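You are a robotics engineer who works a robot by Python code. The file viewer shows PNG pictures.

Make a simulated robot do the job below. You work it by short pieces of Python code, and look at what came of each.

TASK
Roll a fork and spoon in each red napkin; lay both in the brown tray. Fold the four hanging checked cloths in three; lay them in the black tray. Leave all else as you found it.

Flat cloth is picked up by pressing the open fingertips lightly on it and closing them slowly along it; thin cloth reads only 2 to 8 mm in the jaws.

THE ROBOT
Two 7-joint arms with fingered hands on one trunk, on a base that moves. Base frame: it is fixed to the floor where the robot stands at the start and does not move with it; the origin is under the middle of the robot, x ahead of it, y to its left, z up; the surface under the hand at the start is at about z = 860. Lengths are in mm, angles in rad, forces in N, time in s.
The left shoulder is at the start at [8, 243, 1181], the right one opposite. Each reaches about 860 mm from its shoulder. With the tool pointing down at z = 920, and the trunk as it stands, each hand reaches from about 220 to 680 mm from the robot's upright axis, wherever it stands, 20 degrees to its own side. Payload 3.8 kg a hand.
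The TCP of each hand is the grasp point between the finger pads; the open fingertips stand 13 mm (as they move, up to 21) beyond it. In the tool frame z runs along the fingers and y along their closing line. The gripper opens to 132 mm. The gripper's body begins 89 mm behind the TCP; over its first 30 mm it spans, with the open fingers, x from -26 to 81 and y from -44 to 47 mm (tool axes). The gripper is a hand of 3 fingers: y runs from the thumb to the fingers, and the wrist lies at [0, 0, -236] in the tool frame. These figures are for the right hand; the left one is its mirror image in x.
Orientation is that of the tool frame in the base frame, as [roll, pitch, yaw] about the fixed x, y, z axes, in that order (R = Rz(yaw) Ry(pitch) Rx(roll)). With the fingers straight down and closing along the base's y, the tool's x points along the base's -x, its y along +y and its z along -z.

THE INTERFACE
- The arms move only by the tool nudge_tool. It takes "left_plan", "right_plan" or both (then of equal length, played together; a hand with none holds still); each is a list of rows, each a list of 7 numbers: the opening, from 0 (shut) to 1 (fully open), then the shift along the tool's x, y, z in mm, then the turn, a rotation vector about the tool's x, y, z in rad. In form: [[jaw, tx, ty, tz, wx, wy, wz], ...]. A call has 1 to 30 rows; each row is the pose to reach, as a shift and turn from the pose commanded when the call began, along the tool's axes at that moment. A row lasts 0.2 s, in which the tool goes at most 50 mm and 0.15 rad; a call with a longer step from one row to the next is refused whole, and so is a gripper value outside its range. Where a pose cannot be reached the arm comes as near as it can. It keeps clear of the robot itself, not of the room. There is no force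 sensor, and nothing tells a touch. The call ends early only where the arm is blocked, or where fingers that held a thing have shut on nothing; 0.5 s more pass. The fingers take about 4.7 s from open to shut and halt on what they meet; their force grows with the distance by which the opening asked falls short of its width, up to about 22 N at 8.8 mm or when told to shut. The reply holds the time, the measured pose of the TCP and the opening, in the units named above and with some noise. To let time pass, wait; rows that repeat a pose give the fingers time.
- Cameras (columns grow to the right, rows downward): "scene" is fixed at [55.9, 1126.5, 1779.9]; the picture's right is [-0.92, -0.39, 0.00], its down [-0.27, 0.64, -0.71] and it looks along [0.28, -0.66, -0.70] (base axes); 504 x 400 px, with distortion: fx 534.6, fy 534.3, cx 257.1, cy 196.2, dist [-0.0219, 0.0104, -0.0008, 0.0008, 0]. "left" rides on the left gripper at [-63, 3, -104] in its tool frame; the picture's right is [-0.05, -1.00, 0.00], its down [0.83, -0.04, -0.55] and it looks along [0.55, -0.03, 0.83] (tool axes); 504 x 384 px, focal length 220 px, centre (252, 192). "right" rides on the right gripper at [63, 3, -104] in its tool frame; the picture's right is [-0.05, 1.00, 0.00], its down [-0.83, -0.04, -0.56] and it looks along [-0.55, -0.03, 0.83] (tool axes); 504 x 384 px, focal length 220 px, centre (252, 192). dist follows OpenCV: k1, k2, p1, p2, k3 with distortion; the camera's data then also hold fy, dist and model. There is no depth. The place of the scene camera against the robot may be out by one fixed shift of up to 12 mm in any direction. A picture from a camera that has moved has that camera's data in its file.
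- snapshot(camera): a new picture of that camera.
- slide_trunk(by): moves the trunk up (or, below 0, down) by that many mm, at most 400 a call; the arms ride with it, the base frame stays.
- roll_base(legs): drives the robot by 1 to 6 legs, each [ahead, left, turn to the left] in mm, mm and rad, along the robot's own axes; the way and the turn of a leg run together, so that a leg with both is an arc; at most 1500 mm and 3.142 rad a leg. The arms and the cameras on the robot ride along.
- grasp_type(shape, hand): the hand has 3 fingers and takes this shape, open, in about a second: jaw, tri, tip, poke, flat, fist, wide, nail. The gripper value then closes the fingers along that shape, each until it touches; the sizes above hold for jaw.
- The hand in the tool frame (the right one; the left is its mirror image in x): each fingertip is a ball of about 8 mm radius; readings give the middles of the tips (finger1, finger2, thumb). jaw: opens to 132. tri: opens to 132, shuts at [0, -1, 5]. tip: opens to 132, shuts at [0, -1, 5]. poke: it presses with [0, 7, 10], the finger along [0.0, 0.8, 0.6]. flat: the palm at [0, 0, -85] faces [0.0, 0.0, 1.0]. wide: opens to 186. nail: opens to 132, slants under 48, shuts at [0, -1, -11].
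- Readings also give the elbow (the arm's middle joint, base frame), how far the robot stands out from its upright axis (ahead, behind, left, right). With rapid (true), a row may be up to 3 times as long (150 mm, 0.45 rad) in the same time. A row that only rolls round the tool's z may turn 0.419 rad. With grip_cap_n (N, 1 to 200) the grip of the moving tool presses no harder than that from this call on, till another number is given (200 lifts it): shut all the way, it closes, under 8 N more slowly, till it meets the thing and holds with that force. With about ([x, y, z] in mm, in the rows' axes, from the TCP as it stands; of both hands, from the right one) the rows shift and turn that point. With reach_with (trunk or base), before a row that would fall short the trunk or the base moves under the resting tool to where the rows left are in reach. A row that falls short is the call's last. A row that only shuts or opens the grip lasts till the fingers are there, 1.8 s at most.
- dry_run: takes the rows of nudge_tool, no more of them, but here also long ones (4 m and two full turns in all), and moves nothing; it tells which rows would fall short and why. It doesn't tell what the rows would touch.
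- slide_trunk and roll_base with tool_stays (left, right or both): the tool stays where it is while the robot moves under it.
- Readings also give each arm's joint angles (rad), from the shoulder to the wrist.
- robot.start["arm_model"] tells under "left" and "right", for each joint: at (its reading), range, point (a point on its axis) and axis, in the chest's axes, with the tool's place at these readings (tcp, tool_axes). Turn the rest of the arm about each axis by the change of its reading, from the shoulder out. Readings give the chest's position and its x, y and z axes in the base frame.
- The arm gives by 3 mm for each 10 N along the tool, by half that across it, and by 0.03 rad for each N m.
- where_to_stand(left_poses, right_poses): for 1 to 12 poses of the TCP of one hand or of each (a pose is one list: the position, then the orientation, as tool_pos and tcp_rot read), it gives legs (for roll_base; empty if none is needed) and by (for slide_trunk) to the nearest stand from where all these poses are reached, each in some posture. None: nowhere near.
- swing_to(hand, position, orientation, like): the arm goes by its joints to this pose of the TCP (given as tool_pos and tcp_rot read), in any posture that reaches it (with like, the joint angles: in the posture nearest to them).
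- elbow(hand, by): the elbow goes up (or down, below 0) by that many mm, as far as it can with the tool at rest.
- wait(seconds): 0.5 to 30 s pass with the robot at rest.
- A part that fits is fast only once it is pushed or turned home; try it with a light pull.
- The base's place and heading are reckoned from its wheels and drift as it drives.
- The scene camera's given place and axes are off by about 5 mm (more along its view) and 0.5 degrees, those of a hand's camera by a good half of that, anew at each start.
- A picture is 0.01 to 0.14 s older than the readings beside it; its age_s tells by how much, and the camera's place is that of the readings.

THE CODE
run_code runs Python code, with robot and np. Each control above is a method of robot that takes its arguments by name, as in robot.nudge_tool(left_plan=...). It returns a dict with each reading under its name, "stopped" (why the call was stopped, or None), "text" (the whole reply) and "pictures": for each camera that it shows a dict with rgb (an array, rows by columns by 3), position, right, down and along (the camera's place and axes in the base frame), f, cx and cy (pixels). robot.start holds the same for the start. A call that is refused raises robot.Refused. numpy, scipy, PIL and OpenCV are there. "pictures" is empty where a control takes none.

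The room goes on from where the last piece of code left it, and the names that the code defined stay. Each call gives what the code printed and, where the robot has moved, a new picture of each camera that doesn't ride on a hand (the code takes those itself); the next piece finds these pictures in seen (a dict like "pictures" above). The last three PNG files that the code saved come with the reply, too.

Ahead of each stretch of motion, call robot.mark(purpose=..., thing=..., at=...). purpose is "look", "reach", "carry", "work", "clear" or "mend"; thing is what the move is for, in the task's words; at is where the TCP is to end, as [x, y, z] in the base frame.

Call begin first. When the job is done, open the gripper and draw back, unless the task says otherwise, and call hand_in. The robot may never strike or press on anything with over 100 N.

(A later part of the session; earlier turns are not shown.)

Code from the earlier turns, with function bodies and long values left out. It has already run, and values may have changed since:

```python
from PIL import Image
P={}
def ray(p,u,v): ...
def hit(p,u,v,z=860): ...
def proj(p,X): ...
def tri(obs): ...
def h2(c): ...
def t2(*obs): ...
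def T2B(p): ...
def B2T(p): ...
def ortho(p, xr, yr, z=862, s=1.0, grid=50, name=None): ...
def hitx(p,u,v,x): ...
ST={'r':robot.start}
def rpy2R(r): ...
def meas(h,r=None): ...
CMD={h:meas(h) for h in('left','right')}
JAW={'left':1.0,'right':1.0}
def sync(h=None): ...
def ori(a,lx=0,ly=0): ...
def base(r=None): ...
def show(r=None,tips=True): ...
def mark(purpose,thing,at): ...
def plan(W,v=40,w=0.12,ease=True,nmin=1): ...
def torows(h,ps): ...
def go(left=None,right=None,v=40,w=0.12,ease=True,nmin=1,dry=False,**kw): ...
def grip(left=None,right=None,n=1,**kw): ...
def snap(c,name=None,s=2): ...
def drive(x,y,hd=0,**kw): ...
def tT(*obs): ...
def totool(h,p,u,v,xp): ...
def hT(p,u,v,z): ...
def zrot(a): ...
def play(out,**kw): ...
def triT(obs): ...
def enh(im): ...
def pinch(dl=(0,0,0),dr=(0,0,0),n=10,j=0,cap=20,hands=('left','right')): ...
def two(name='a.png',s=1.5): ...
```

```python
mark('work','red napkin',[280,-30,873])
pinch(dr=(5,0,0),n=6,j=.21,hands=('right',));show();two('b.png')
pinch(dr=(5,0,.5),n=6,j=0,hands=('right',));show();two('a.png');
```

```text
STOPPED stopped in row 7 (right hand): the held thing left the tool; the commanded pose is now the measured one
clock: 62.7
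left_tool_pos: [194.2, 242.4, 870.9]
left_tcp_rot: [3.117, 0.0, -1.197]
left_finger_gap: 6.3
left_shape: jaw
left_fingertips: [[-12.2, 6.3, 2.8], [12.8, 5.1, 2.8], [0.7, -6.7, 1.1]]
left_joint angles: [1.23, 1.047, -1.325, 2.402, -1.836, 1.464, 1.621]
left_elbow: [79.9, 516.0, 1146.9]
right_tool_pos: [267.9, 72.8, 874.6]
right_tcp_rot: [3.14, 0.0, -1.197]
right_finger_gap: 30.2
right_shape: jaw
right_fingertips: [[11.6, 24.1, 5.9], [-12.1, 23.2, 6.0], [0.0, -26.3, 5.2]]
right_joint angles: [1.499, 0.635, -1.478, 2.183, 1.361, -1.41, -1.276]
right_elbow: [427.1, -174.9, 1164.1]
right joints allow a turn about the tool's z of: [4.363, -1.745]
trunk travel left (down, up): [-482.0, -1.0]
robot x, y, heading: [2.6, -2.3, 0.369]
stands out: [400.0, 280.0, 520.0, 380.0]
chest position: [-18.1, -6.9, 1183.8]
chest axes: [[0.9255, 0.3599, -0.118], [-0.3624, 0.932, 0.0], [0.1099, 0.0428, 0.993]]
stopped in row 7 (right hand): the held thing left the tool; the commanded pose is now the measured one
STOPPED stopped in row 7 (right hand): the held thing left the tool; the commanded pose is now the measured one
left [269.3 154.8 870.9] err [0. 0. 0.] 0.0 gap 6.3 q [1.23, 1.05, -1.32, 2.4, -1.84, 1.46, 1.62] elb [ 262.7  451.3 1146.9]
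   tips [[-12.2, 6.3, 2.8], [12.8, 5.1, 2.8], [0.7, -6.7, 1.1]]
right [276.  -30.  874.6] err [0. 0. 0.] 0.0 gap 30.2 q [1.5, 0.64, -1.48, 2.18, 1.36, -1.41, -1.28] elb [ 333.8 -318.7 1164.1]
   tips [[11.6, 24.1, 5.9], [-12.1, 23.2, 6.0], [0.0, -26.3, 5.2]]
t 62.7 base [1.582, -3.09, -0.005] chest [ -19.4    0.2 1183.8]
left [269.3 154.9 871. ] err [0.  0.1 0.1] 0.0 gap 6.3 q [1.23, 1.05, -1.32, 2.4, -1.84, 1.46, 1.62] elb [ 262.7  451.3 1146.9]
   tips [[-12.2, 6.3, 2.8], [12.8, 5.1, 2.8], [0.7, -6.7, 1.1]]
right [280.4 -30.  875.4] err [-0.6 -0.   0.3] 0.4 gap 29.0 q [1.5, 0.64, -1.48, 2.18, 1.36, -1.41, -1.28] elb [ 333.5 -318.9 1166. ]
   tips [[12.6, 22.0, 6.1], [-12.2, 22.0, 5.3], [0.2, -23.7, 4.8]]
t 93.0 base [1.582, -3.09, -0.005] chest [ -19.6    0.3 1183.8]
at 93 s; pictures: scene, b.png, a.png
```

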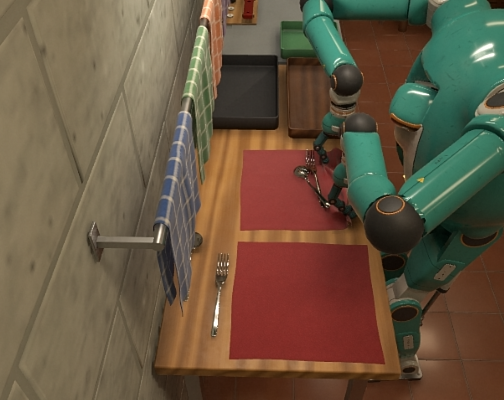

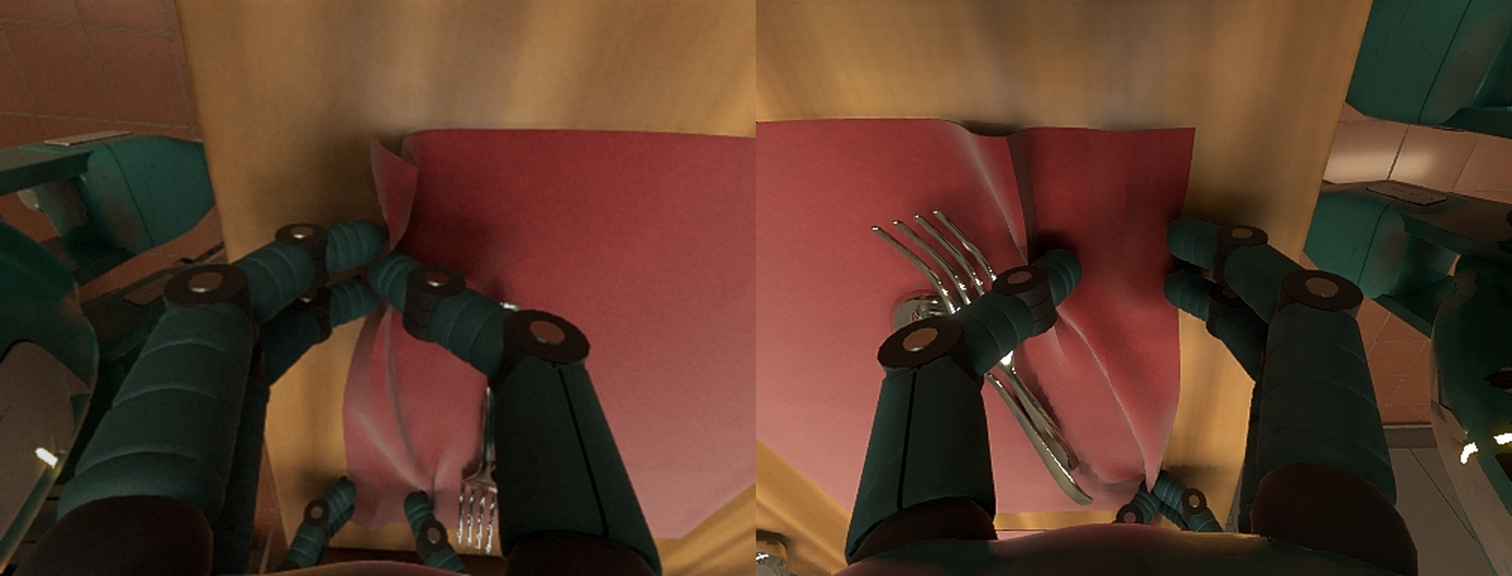

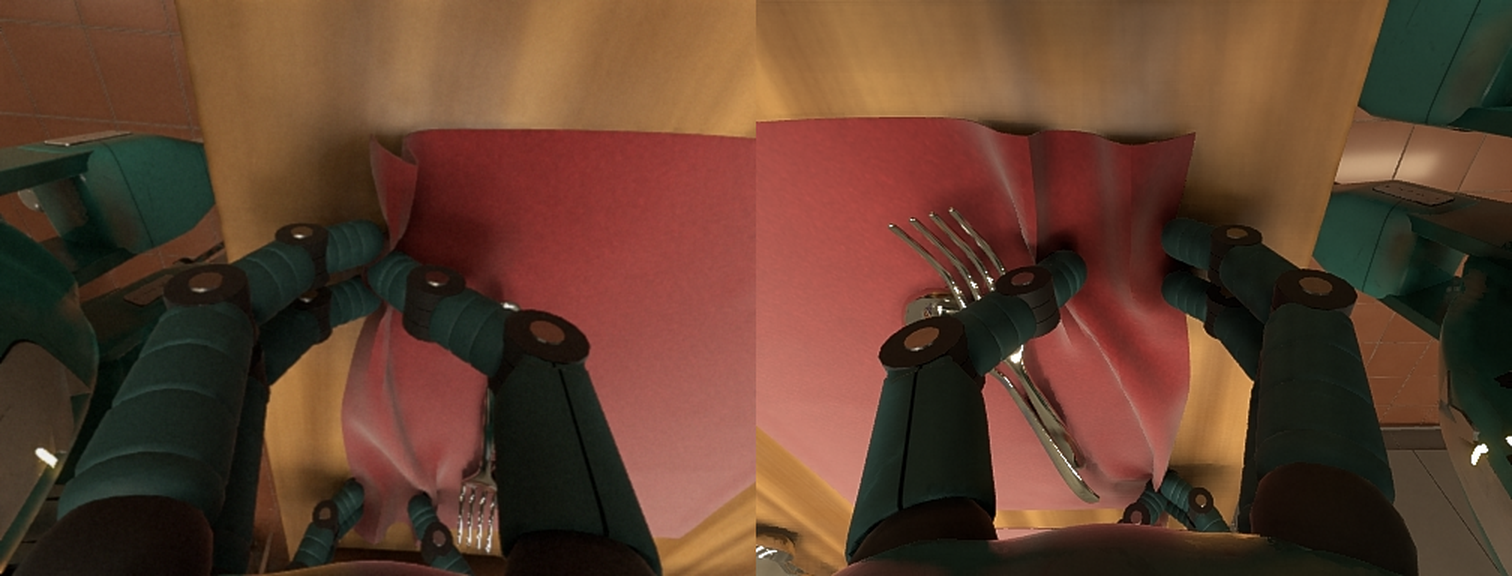

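```python
print(ST['r']['text'][-400:]);print(JAW)
r=go(right=[([281,-30,874],None,0)],grip_cap_n=200);r=grip(right=0);print(r['text'][-300:]);show();two('a.png');
```

```text
3, 0.639, -1.477, 2.176, 1.36, -1.41, -1.285]
right_elbow: [426.9, -175.2, 1166.0]
right joints allow a turn about the tool's z of: [4.363, -1.745]
trunk travel left (down, up): [-482.0, -1.0]
robot x, y, heading: [2.6, -2.3, 0.369]
stands out: [400.0, 280.0, 520.0, 380.0]
chest position: [-18.3, -6.9, 1183.8]
chest axes: [[0.9255, 0.3599, -0.1175], [-0.3624, 0.932, 0.0], [0.1095, 0.0426, 0.9931]]
{'left': 0.0, 'right': 0.0}
w a turn about the tool's z of: [4.363, -1.745]
trunk travel left (down, up): [-482.0, -1.0]
robot x, y, heading: [2.6, -2.3, 0.369]
stands out: [400.0, 280.0, 520.0, 380.0]
chest position: [-18.3, -7.0, 1183.8]
chest axes: [[0.9256, 0.3599, -0.1174], [-0.3624, 0.932, 0.0], [0.1094, 0.0425, 0.9931]]
left [269.3 154.9 871. ] err [0.  0.1 0.1] 0.0 gap 6.3 q [1.23, 1.05, -1.32, 2.4, -1.84, 1.46, 1.62] elb [ 262.7  451.3 1146.9]
   tips [[-12.2, 6.3, 2.8], [12.8, 5.1, 2.8], [0.7, -6.7, 1.1]]
right [280.2 -29.9 874.9] err [-0.8  0.1  0.9] 0.3 gap 29.0 q [1.5, 0.64, -1.48, 2.17, 1.36, -1.41, -1.29] elb [ 333.7 -318.6 1165.1]
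   tips [[12.6, 22.0, 6.1], [-12.2, 22.0, 5.3], [0.2, -23.7, 4.8]]
t 93.7 base [1.582, -3.09, -0.005] chest [ -19.6    0.2 1183.8]
at 94 s; pictures: scene, a.png
```

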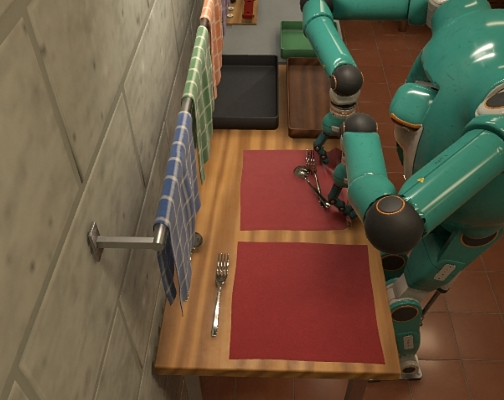

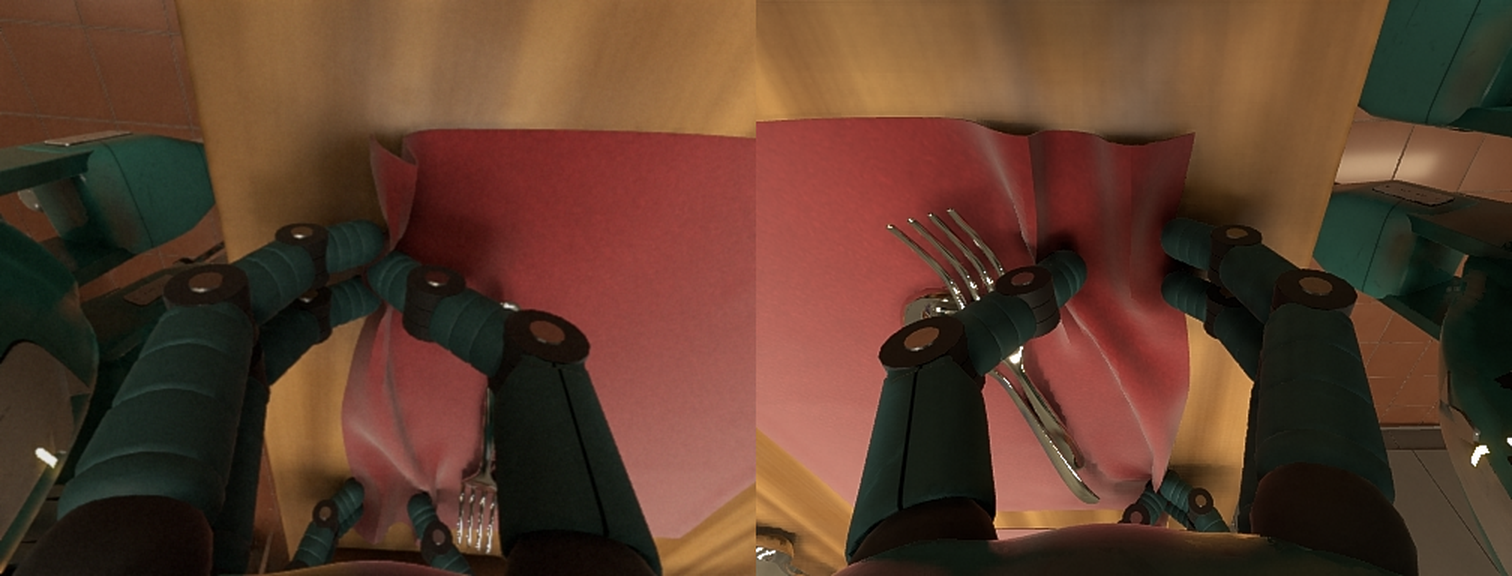

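```python
mark('mend','red napkin',[280,-30,874])
r=grip(right=.27);show()
r=go(right=[([280,-30,874.3],None,0)],nmin=6,ease=False);r=grip(right=0);show();two('a.png');
```

```text
left [269.3 154.9 871. ] err [0.  0.1 0.1] 0.0 gap 6.3 q [1.23, 1.05, -1.32, 2.4, -1.84, 1.46, 1.62] elb [ 262.7  451.3 1146.9]
   tips [[-12.2, 6.3, 2.8], [12.8, 5.1, 2.8], [0.7, -6.7, 1.1]]
right [280.5 -30.  874.4] err [-0.5 -0.   0.4] 0.4 gap 36.9 q [1.5, 0.64, -1.48, 2.17, 1.36, -1.41, -1.29] elb [ 333.7 -318.6 1165.1]
   tips [[12.0, 26.1, 4.4], [-12.7, 25.3, 4.6], [-0.5, -26.5, 3.8]]
t 94.3 base [1.582, -3.09, -0.005] chest [ -19.5    0.2 1183.8]
left [269.3 154.9 871. ] err [0.  0.1 0.1] 0.0 gap 6.3 q [1.23, 1.05, -1.32, 2.4, -1.84, 1.46, 1.62] elb [ 262.7  451.3 1146.9]
   tips [[-12.2, 6.3, 2.8], [12.8, 5.1, 2.8], [0.7, -6.7, 1.1]]
right [279.4 -30.  874.3] err [-0.6 -0.   0. ] 0.4 gap 0.0 q [1.5, 0.64, -1.48, 2.18, 1.36, -1.41, -1.28] elb [ 333.7 -318.6 1165.1]
   tips [[12.2, 2.2, 5.1], [-11.5, 0.6, 4.6], [-0.2, -1.2, 3.4]]
t 97.5 base [1.582, -3.09, -0.005] chest [ -19.5    0.2 1183.8]
at 98 s; pictures: scene, a.png
```

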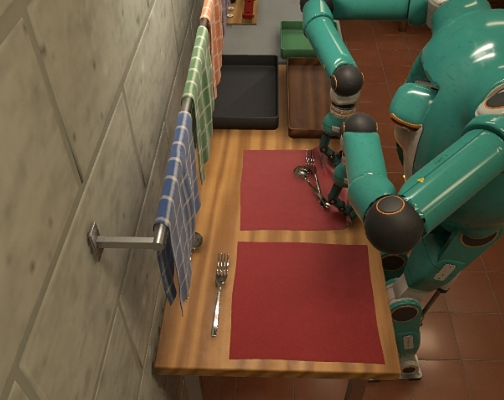

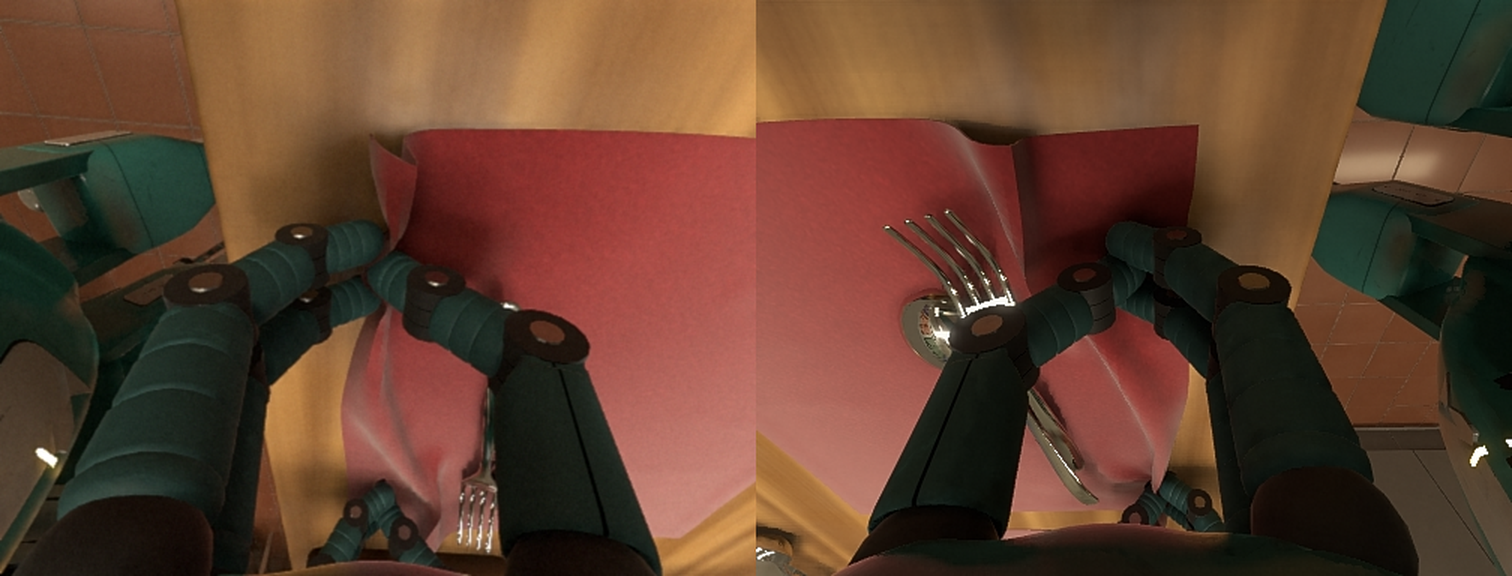

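```python
mark('mend','red napkin',[272,-15,886])
go(left=[([266,158,890],None,0),([262,163,912],None,0)],right=[([278,-28,886],None,.15),([272,-15,888],None,.38)],v=7,nmin=8);show();two('a.png');
```

```text
left [262.4 162.7 914.3] err [ 0.4 -0.3  2.3] 0.0 gap 6.3 q [1.29, 1.11, -1.24, 2.47, -1.7, 1.5, 1.63] elb [ 257.  461. 1175.]
   tips [[-12.2, 6.3, 2.8], [12.8, 5.1, 2.8], [0.7, -6.7, 1.1]]
right [272.1 -14.9 888.4] err [0.1 0.1 0.4] 0.4 gap 49.0 q [1.53, 0.59, -1.45, 2.17, 1.39, -1.43, -1.24] elb [ 338.  -302.1 1171. ]
   tips [[11.7, 33.1, 4.2], [-11.9, 33.9, 5.3], [-0.8, -33.8, 4.5]]
t 99.8 base [1.582, -3.09, -0.007] chest [ -19.5    0.2 1183.8]
at 100 s; pictures: scene, a.png
```

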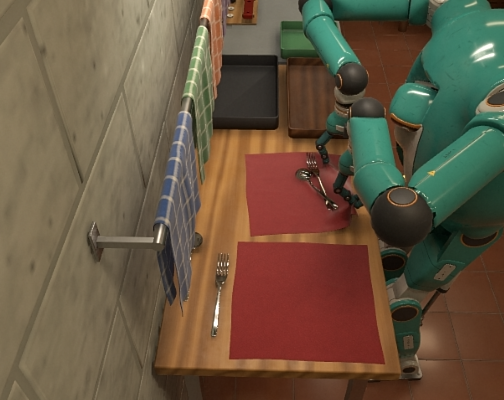

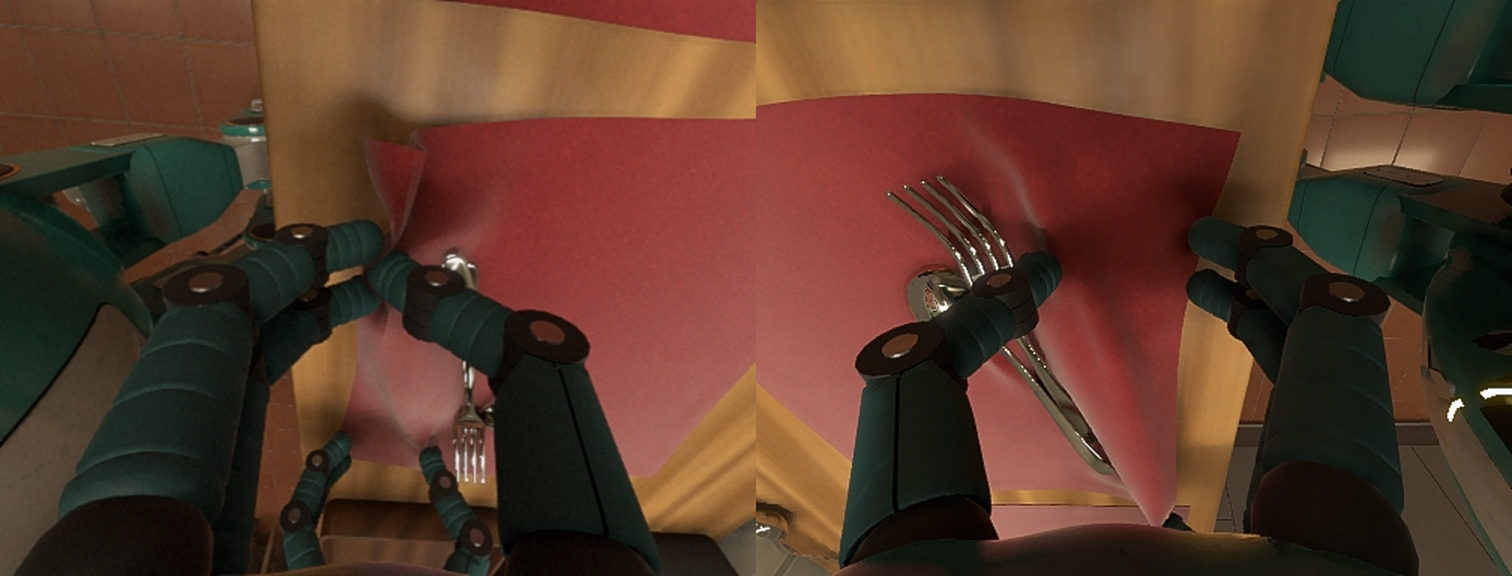

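```python
a=ortho(P['right'],(200,440),(-120,240),z=863,s=2.5,grid=20,name='b.png')
mark('work','red napkin',[272,-17,873])
go(right=[([269,-17,878],None,.38),([269,-17,872.3],None,.38)],v=[8,3]);show()
def pinch(dl=(0,0,0),dr=(0,0,0),n=10,j=0,hands=('left','right'),**kw):
    out={}
    for h,d in(('left',dl),('right',dr)):
        if h in hands:
            p,R=CMD[h];out[h]=[(p+np.array(d,float)*(i+1)/n,R,JAW[h]+(j-JAW[h])*(i+1)/n) for i in range(n)]
            out[h].append(out[h][-1])
    return play(out,**kw)
pinch(dr=(4,0,0),n=10,hands=('right',));show();two('a.png');
```

```text
left [262.3 162.7 914.3] err [ 0.3 -0.3  2.3] 0.1 gap 6.3 q [1.29, 1.11, -1.24, 2.47, -1.7, 1.5, 1.63] elb [ 257.  461. 1175.]
   tips [[-12.2, 6.3, 2.8], [12.8, 5.1, 2.8], [0.7, -6.7, 1.1]]
right [268.  -17.2 874.5] err [-1.  -0.2  2.2] 0.3 gap 49.3 q [1.51, 0.59, -1.48, 2.18, 1.35, -1.42, -1.23] elb [ 336.4 -303.8 1162. ]
   tips [[11.7, 33.1, 4.2], [-11.9, 33.9, 5.3], [-0.8, -33.8, 4.5]]
t 100.8 base [1.582, -3.09, -0.005] chest [ -19.8    0.2 1183.9]
left [262.5 162.7 914.1] err [ 0.5 -0.3  2.1] 0.1 gap 6.3 q [1.29, 1.11, -1.24, 2.47, -1.7, 1.5, 1.63] elb [ 257.  461. 1175.]
   tips [[-12.2, 6.3, 2.8], [12.8, 5.1, 2.8], [0.7, -6.7, 1.1]]
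right [272.7 -17.1 872.8] err [-0.3 -0.1  0.5] 0.4 gap 6.5 q [1.5, 0.59, -1.48, 2.16, 1.35, -1.42, -1.25] elb [ 337.2 -304.  1160.9]
   tips [[12.3, 7.0, 2.5], [-12.0, 7.0, 3.2], [0.0, -4.3, 0.0]]
t 103.8 base [1.582, -3.09, -0.005] chest [ -19.5    0.2 1183.8]
at 104 s; pictures: scene, b.png, a.png
```

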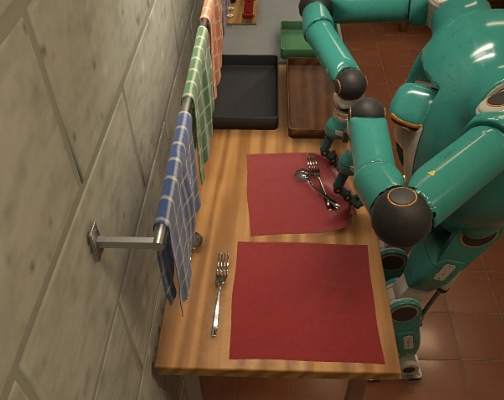

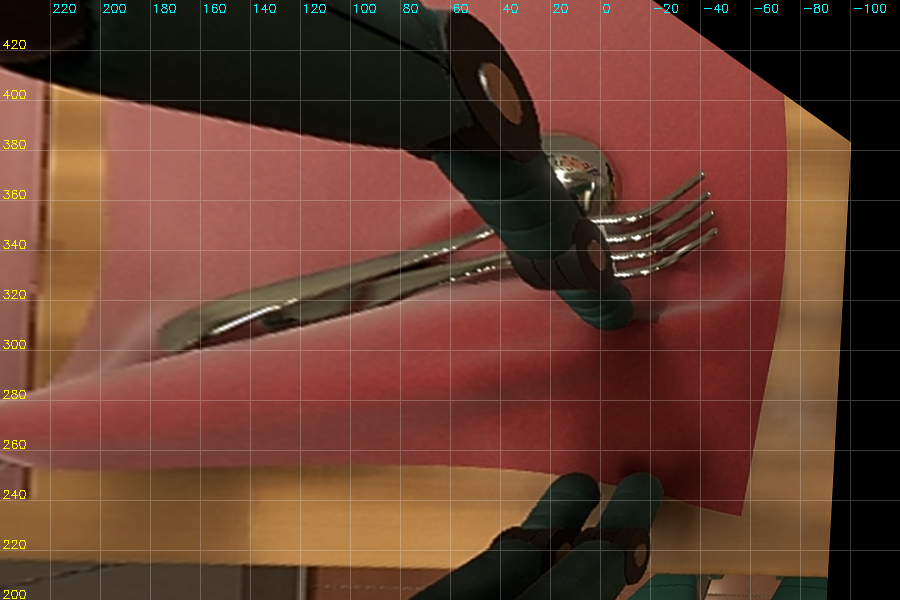

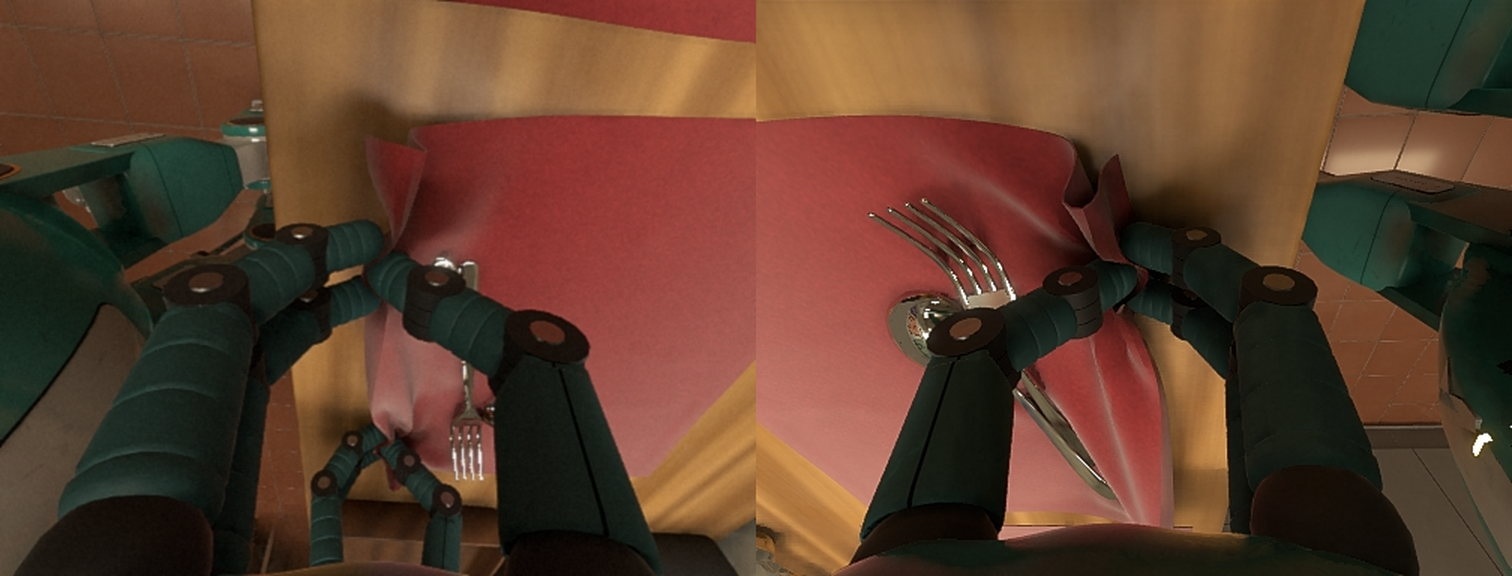

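```python
mark('work','red napkin',[374,-17,900])
Lw=[([272,161,925],ori(180,0),0),([300,160,944],None,0),([338,160,946],None,0),([372,160,928],None,0),([388,160,903],None,0)]
Rw=[([280,-17,900],ori(180,0),0),([300,-17,919],None,0),([330,-17,926],None,0),([358,-17,917],None,0),([372,-17,901],None,0)]
go(left=Lw,right=Rw,v=14);show();two('a.png');
S=snap('scene');Image.fromarray(S['rgb'][120:260,220:400]).resize((1080,840),Image.BICUBIC).save('b.png')
```

```text
left [388.4 160.4 905.2] err [0.4 0.4 2.2] 0.4 gap 5.6 q [1.34, 1.02, -1.25, 2.03, -1.69, 1.48, 1.29] elb [ 277.2  435.8 1173. ]
   tips [[-12.1, 4.8, 3.0], [12.8, 5.1, 2.8], [0.7, -6.7, 1.1]]
right [371.3 -17.2 902.4] err [-0.7 -0.2  1.4] 0.4 gap 6.3 q [1.55, 0.63, -1.4, 1.87, 1.48, -1.43, -1.58] elb [ 336.4 -312.3 1183.1]
   tips [[12.3, 7.0, 2.5], [-12.0, 7.0, 3.2], [0.0, -4.3, 0.0]]
t 107.1 base [1.582, -3.09, -0.005] chest [ -20.3    0.2 1184.3]
at 107 s; pictures: scene, a.png, b.png
```

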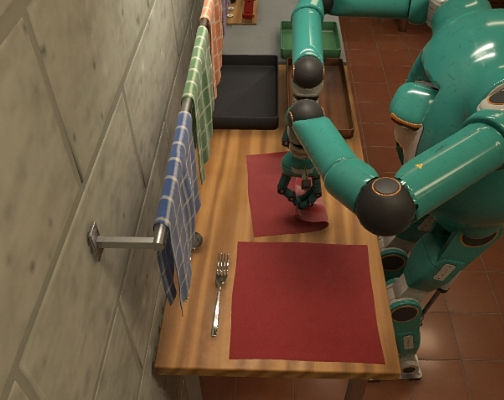

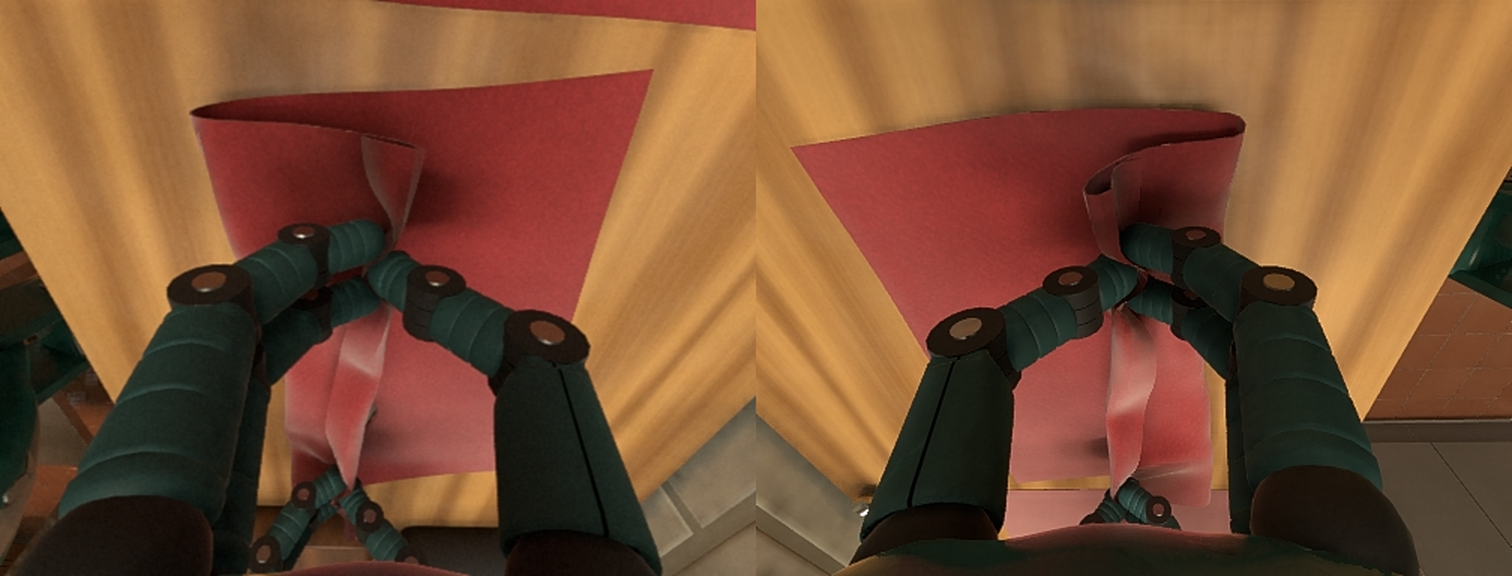

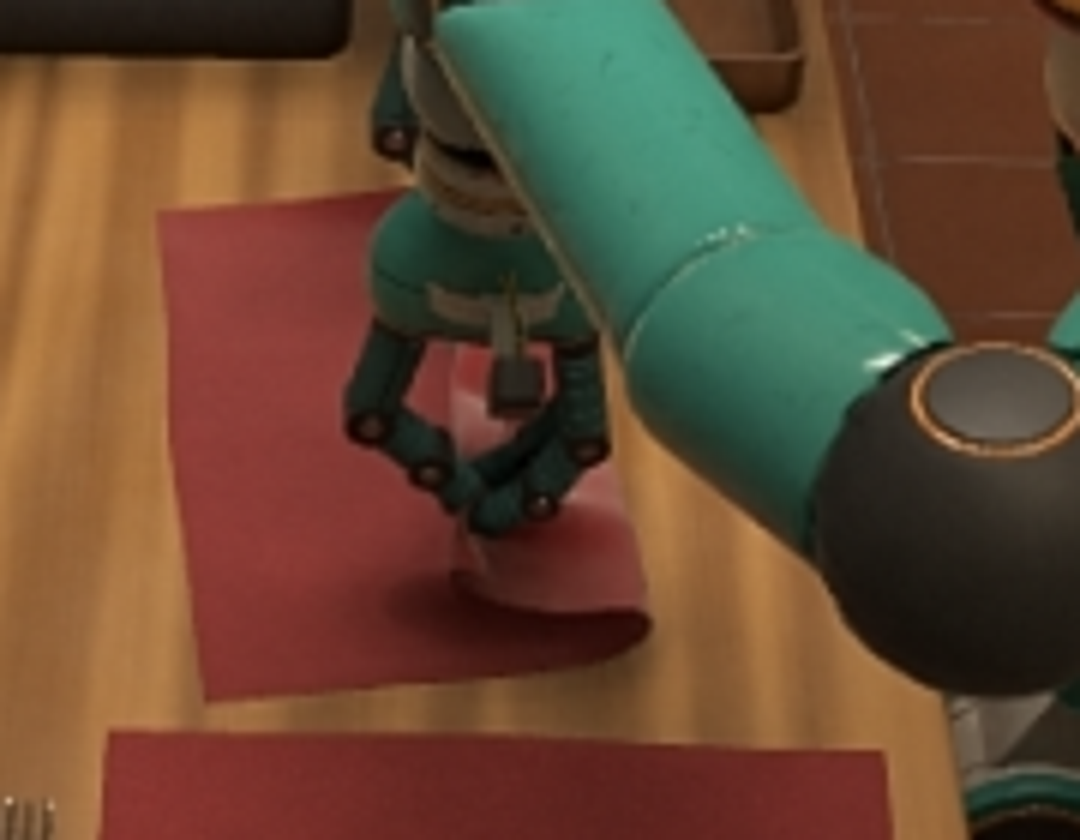

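```python
Lp,Rp=P['left'],P['right']
def h15(c,u,v,z):
    p=P[c];return B2T(hit(p,(u+.5)/1.5-.5-(504 if c=='right' else 0),(v+.5)/1.5-.5,z))
print('left fold end',h15('left',190,114,867),'far left',h15('left',654,69,860),'hem',h15('left',425,150,885),h15('left',362,135,900))
print('right fold end',h15('right',1245,125,868),'far right',h15('right',791,147,861),'hem',h15('right',1085,195,885))
print('spoon visible',h15('left',374,412,868))
ortho(S,(200,600),(-150,260),z=864,s=2,name='a.png');
```

```text
left fold end [315.  204.4 867. ] far left [489.5 227.7 860. ] hem [403.2 199.4 885. ] [381.4 205.4 900. ]
right fold end [329.2 -59.  868. ] far right [513.8 -59.4 861. ] hem [390.3 -40.8 885. ]
spoon visible [392.8  28.6 868. ]
at 107 s; pictures: a.png
```

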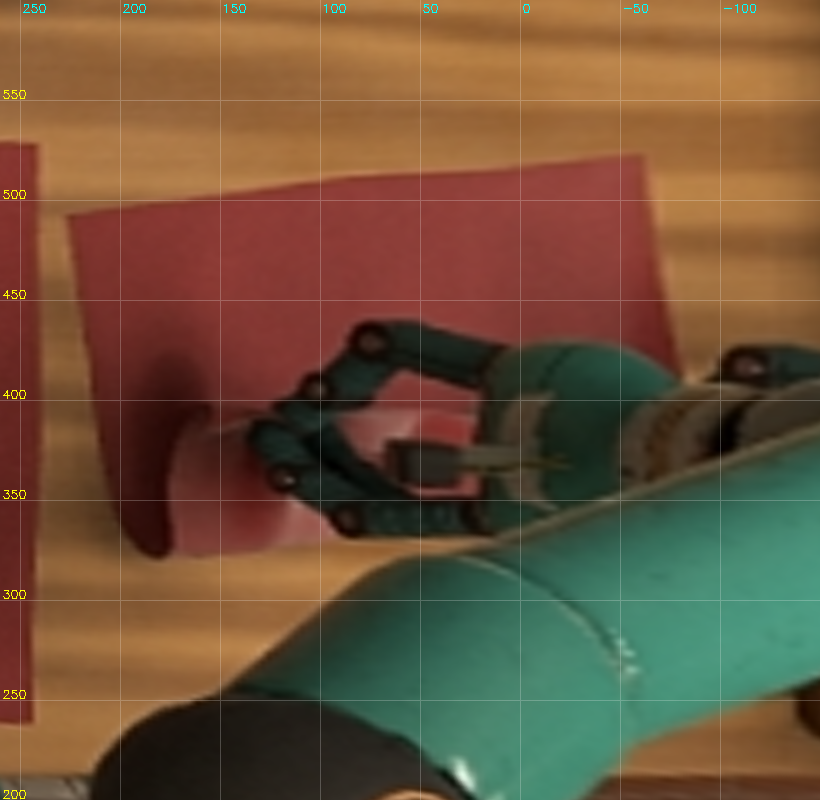

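```python
go(left=[([372,160,900],ori(183),0),([356,160,893],ori(186),0)],right=[([371,-17,899],ori(183),0),([370,-17,896],ori(186),0)],v=10)
grip(left=.17,right=.17);two('b.png')
go(left=[([380,162,890],None,.25),([412,166,888],None,.3),([425,167,905],None,.33)],right=[([400,-14,894],None,.25),([440,-10,886],None,.3),([452,-9,905],None,.33)],v=12);show();two('a.png')
S=snap('scene');Image.fromarray(S['rgb'][120:260,220:400]).resize((1080,840),Image.BICUBIC).save('c.png')
```

```text
left [425.3 167.5 907.1] err [0.3 0.5 2.1] 0.2 gap 43.0 q [1.34, 0.99, -1.23, 1.89, -1.67, 1.48, 1.27] elb [ 282.4  429.6 1171. ]
   tips [[-12.2, 30.2, 5.2], [11.7, 30.3, 5.3], [0.4, -30.6, 3.7]]
right [451.4  -9.4 906.2] err [-0.6 -0.4  1.2] 0.3 gap 42.1 q [1.57, 0.55, -1.38, 1.53, 1.53, -1.44, -1.95] elb [ 342.  -284.4 1182. ]
   tips [[12.4, 30.6, 6.6], [-12.1, 30.5, 5.0], [-0.1, -31.1, 4.9]]
t 112.0 base [1.582, -3.09, -0.005] chest [ -20.2    0.2 1184.3]
at 112 s; pictures: scene, b.png, a.png, c.png
```

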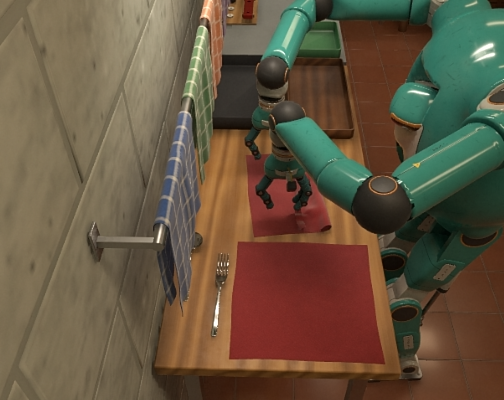

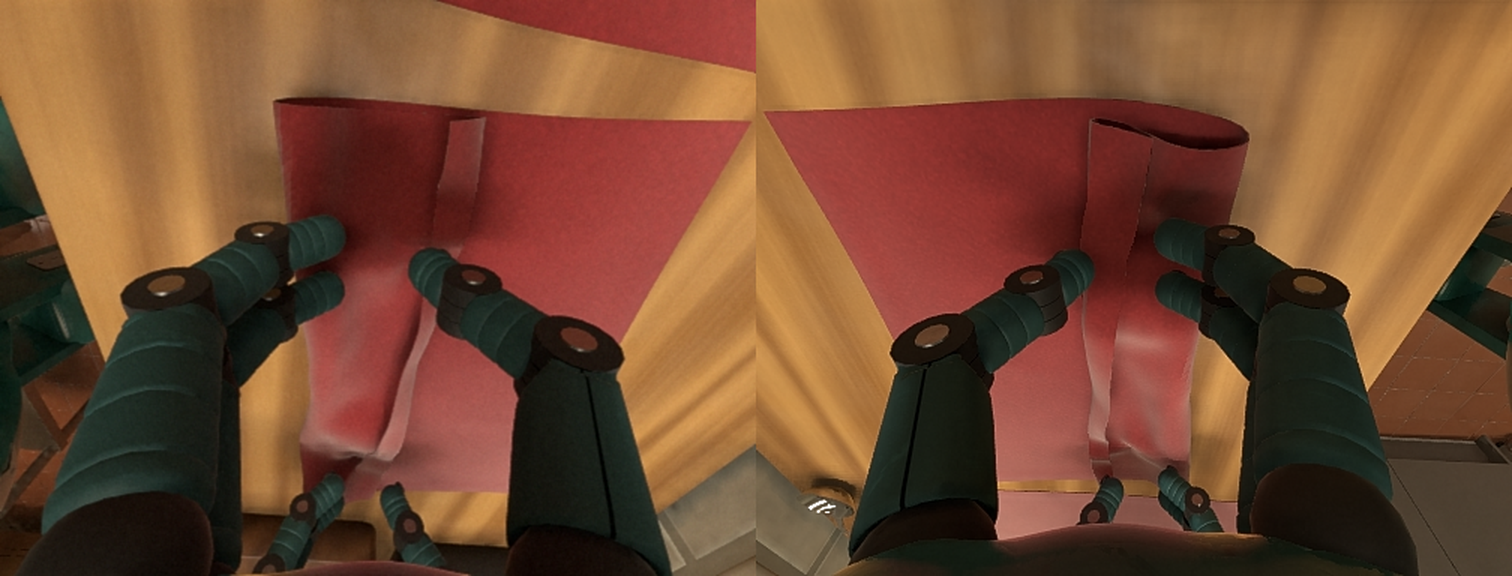

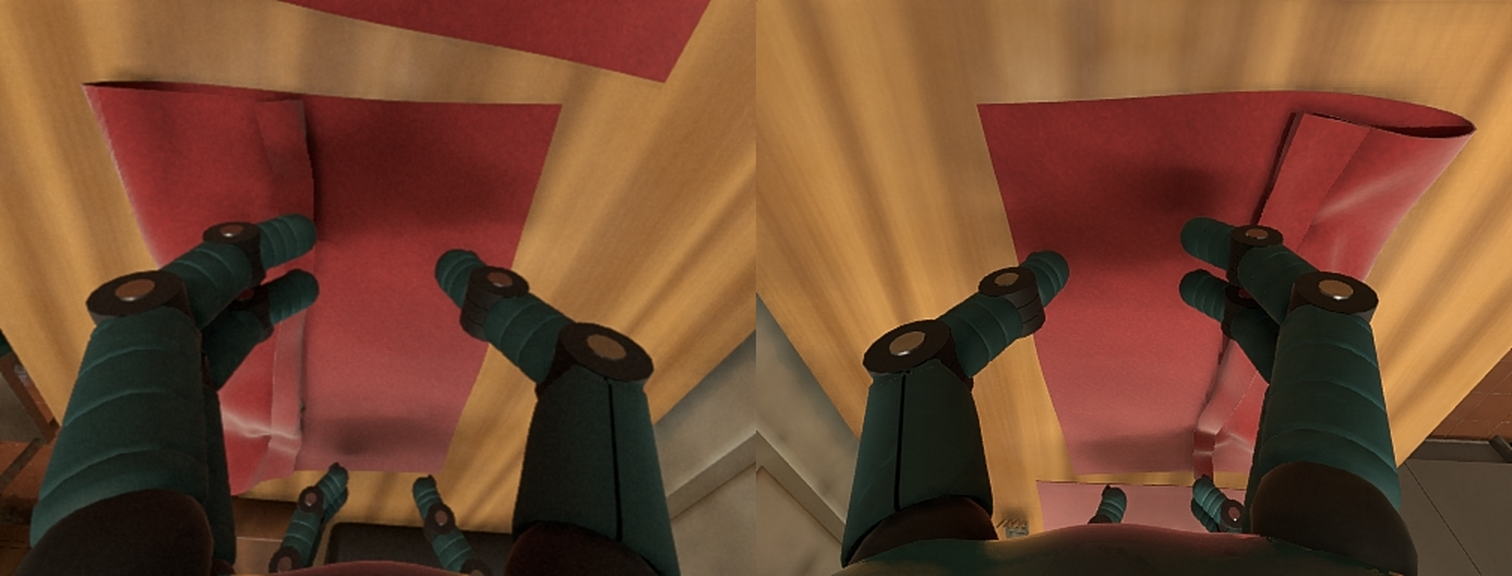

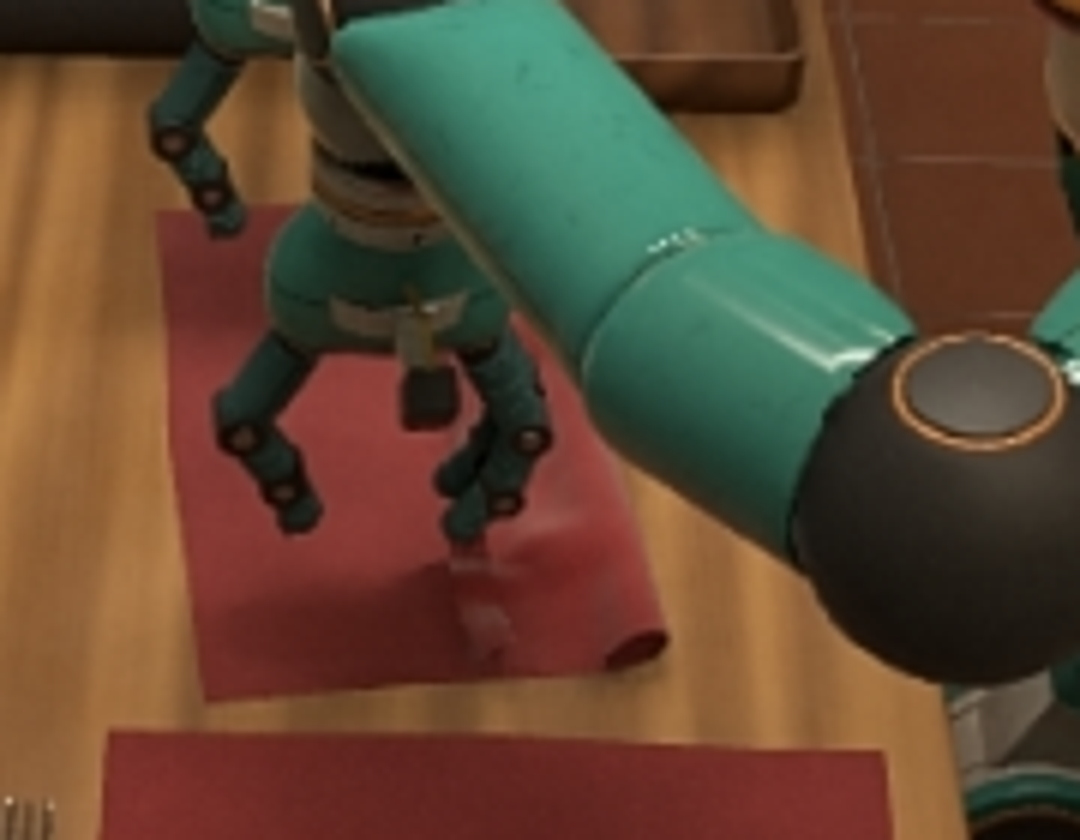

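```python
sync()
for c,pts in(('left',[(560,104),(520,240),(445,470),(85,86),(305,102),(313,220)]),('right',[(977,104),(1015,250),(1075,473),(1475,128),(1298,113)])):
    print(c,[h15(c,*p,860)[:2] for p in pts])
mark('reach','red napkin',[475,168,873])
go(left=[([462,168,896],ori(186,1.3),.35),([473,168,880],None,.35),([473,168,871],None,.35)],right=[([484,-9,896],ori(186,1.3),.35),([490,-9,881],None,.35),([490,-9,873],None,.35)],v=[20,14,5]);show();two('a.png');
```

```text
left [array([489.3, 228.4]), array([496.8, 169.3]), array([518.3, -49.2]), array([304.8, 205.6]), array([389. , 213.3]), array([394.4, 164.1])]
right [array([518.5, -56.6]), array([513.1,   8.3]), array([493.4, 224.3]), array([315.1, -58. ]), array([389.5, -59.8])]
left [472.9 168.  871. ] err [-0.1  0.   0. ] 0.4 gap 45.4 q [1.33, 0.88, -1.26, 1.62, -1.69, 1.46, 1.12] elb [ 297.8  400.9 1150. ]
   tips [[-12.1, 31.6, 4.8], [12.5, 31.7, 5.8], [-0.5, -32.2, 3.7]]
right [490.4  -7.9 875.7] err [0.4 1.1 2.7] 0.5 gap 44.6 q [1.54, 0.46, -1.41, 1.28, 1.55, -1.4, -2.13] elb [ 342.  -261.9 1163.8]
   tips [[11.9, 30.8, 6.3], [-12.3, 31.6, 5.1], [0.2, -32.4, 3.9]]
t 113.9 base [1.582, -3.09, -0.007] chest [ -20.6    0.3 1184.4]
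at 114 s; pictures: scene, a.png
```

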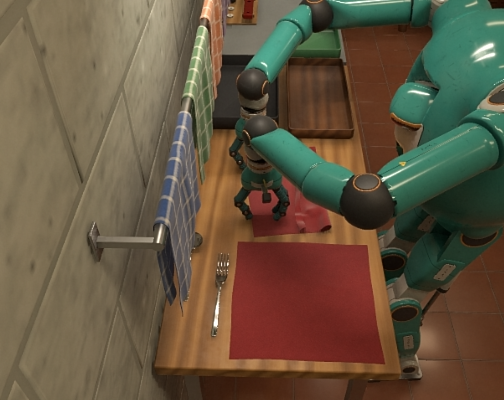

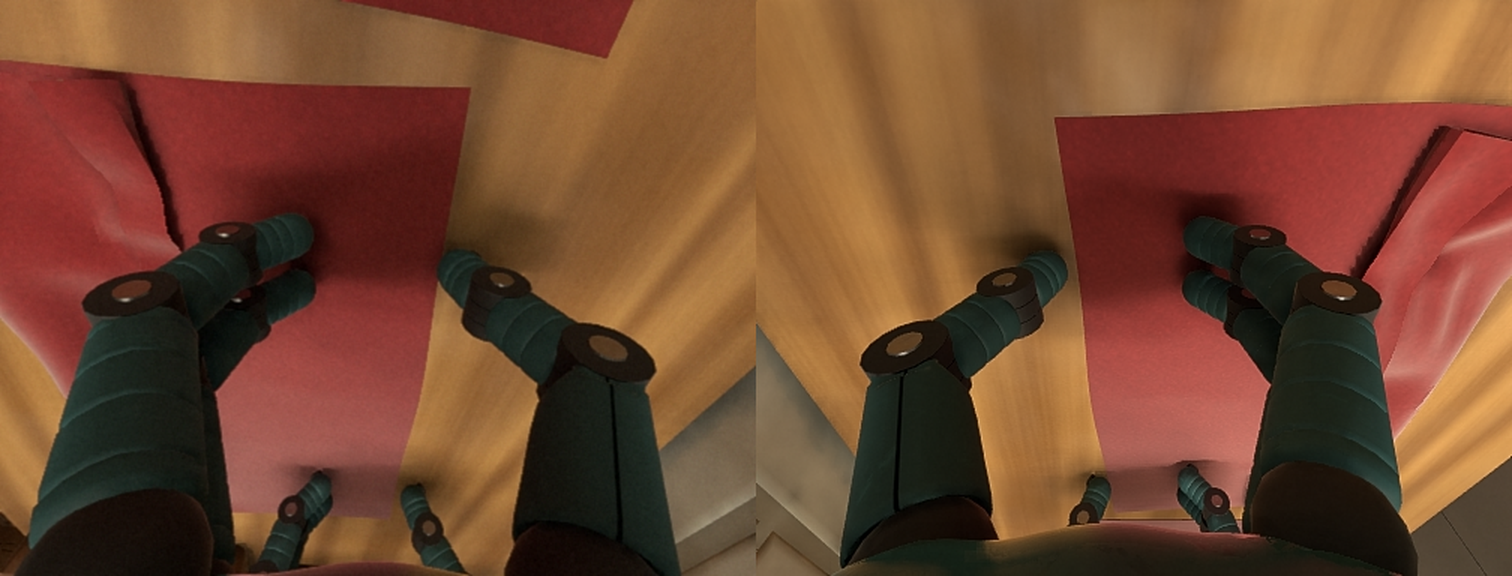

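```python
go(left=[([473,168,868.3],None,None)],v=3);show()
e=meas('left')[0][2]-CMD['left'][0][2]
if e<1.6:
    go(left=[([473,168,868.3-(2.3-e)],None,None)],v=3);show()
mark('work','red napkin',[463,168,870])
pinch((-10,-1,0),(-10,-1,0),n=10);show();two('a.png');
```

```text
left [473.2 167.9 870.3] err [ 0.2 -0.1  2. ] 0.6 gap 45.4 q [1.32, 0.88, -1.26, 1.62, -1.7, 1.45, 1.12] elb [ 298.3  401.9 1149.9]
   tips [[-12.1, 31.6, 4.8], [12.5, 31.7, 5.8], [-0.5, -32.2, 3.7]]
right [490.2  -7.9 875.2] err [0.2 1.1 2.2] 0.5 gap 47.2 q [1.54, 0.46, -1.41, 1.28, 1.55, -1.4, -2.13] elb [ 342.  -261.9 1163.8]
   tips [[12.9, 32.5, 5.4], [-12.3, 31.6, 5.1], [0.2, -32.4, 3.9]]
t 114.6 base [1.582, -3.09, -0.005] chest [ -20.7    0.3 1184.4]
left [462.9 166.7 868.2] err [-0.1 -0.3 -0.1] 0.4 gap 6.7 q [1.32, 0.89, -1.26, 1.67, -1.7, 1.45, 1.15] elb [ 295.3  405.2 1149. ]
   tips [[-12.8, 5.1, 2.7], [11.9, 5.8, 2.7], [0.5, -3.1, 0.1]]
right [480.   -9.3 872.9] err [ 0.   0.7 -0.1] 0.5 gap 0.0 q [1.53, 0.48, -1.41, 1.34, 1.54, -1.4, -2.09] elb [ 341.7 -268.2 1162.9]
   tips [[12.4, 3.2, 3.0], [-12.1, 2.4, 3.2], [0.4, 0.6, 0.2]]
t 117.9 base [1.582, -3.09, -0.005] chest [ -20.3    0.3 1184.3]
at 118 s; pictures: scene, a.png
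```

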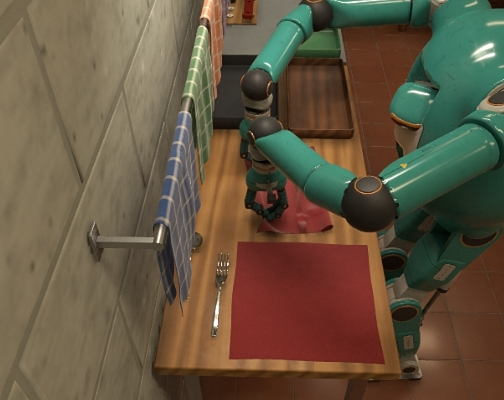

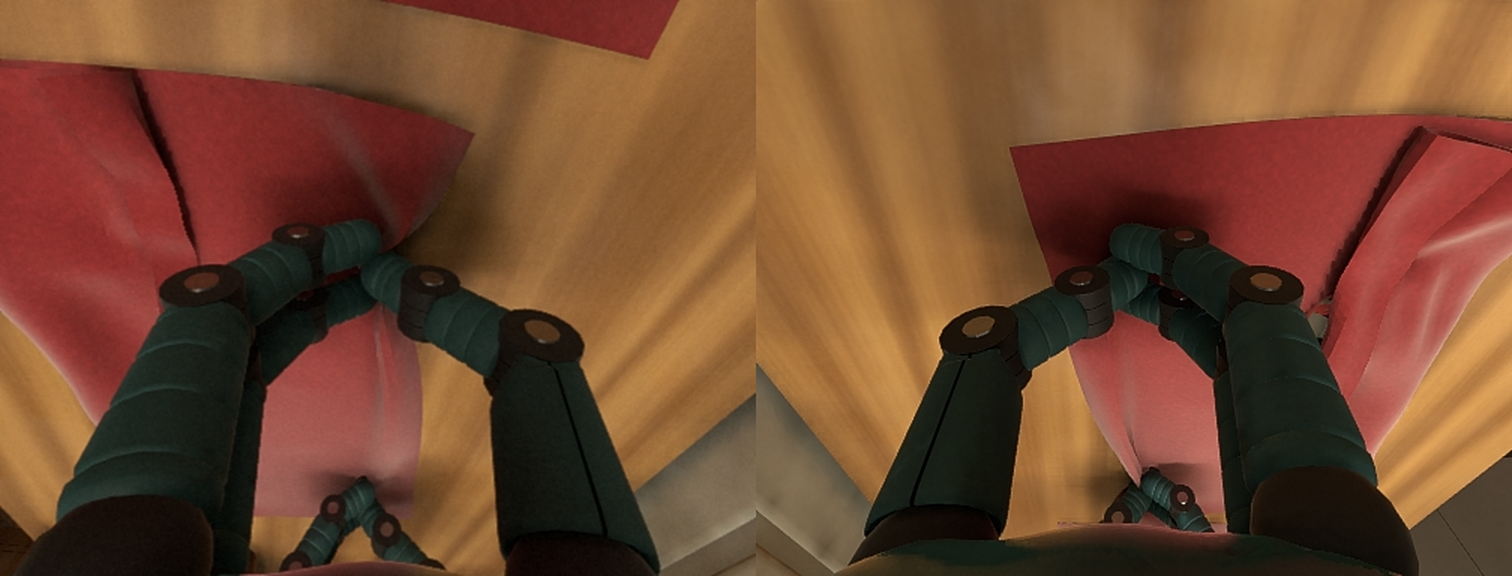

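```python
print([h15('right',*p,861)[:2] for p in [(1010,147),(1048,270),(1072,350)]])
mark('mend','red napkin',[493,-1,874])
go(right=[([484,-7,882],ori(186,2),.1),([494,-2,882],ori(188,3.2),.36),([495,-1,878],None,.36)],v=4,nmin=8)
go(right=[([495,-1,873.3],None,.36)],v=3);show();two('b.png')
pinch(dr=(-12,-1,-1.8),n=10,hands=('right',));show();two('a.png');
```

```text
[array([524.1, -48. ]), array([516.1,  -1.6]), array([508.7,  43.1])]
left [462.5 166.7 868. ] err [-0.5 -0.3 -0.3] 0.4 gap 6.7 q [1.31, 0.89, -1.26, 1.67, -1.7, 1.45, 1.15] elb [ 295.3  405.2 1149. ]
   tips [[-12.8, 5.1, 2.7], [11.9, 5.8, 2.7], [0.2, -4.1, -0.1]]
right [496.1  -0.1 876.6] err [1.1 0.9 3.3] 0.6 gap 47.2 q [1.54, 0.41, -1.39, 1.19, 1.57, -1.43, -2.21] elb [ 342.9 -246.3 1162.1]
   tips [[12.8, 31.6, 4.5], [-12.2, 32.5, 4.7], [-0.5, -31.5, 3.9]]
t 120.5 base [1.582, -3.09, -0.007] chest [ -20.9    0.3 1184.5]
left [463.2 166.6 867.9] err [ 0.2 -0.4 -0.4] 0.4 gap 6.7 q [1.32, 0.89, -1.26, 1.67, -1.7, 1.45, 1.15] elb [ 295.3  405.3 1147.8]
   tips [[-12.8, 5.1, 2.7], [11.9, 5.8, 2.7], [0.2, -4.1, -0.1]]
right [483.4  -1.4 872.9] err [0.4 0.6 1.4] 0.4 gap 2.5 q [1.53, 0.44, -1.39, 1.25, 1.56, -1.42, -2.17] elb [ 342.7 -254.7 1158.8]
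   tips [[11.4, 2.3, 2.0], [-12.1, 2.1, 2.2], [0.3, -0.4, -2.0]]
t 123.1 base [1.582, -3.09, -0.007] chest [ -20.5    0.3 1184.4]
at 123 s; pictures: scene, b.png, a.png
```

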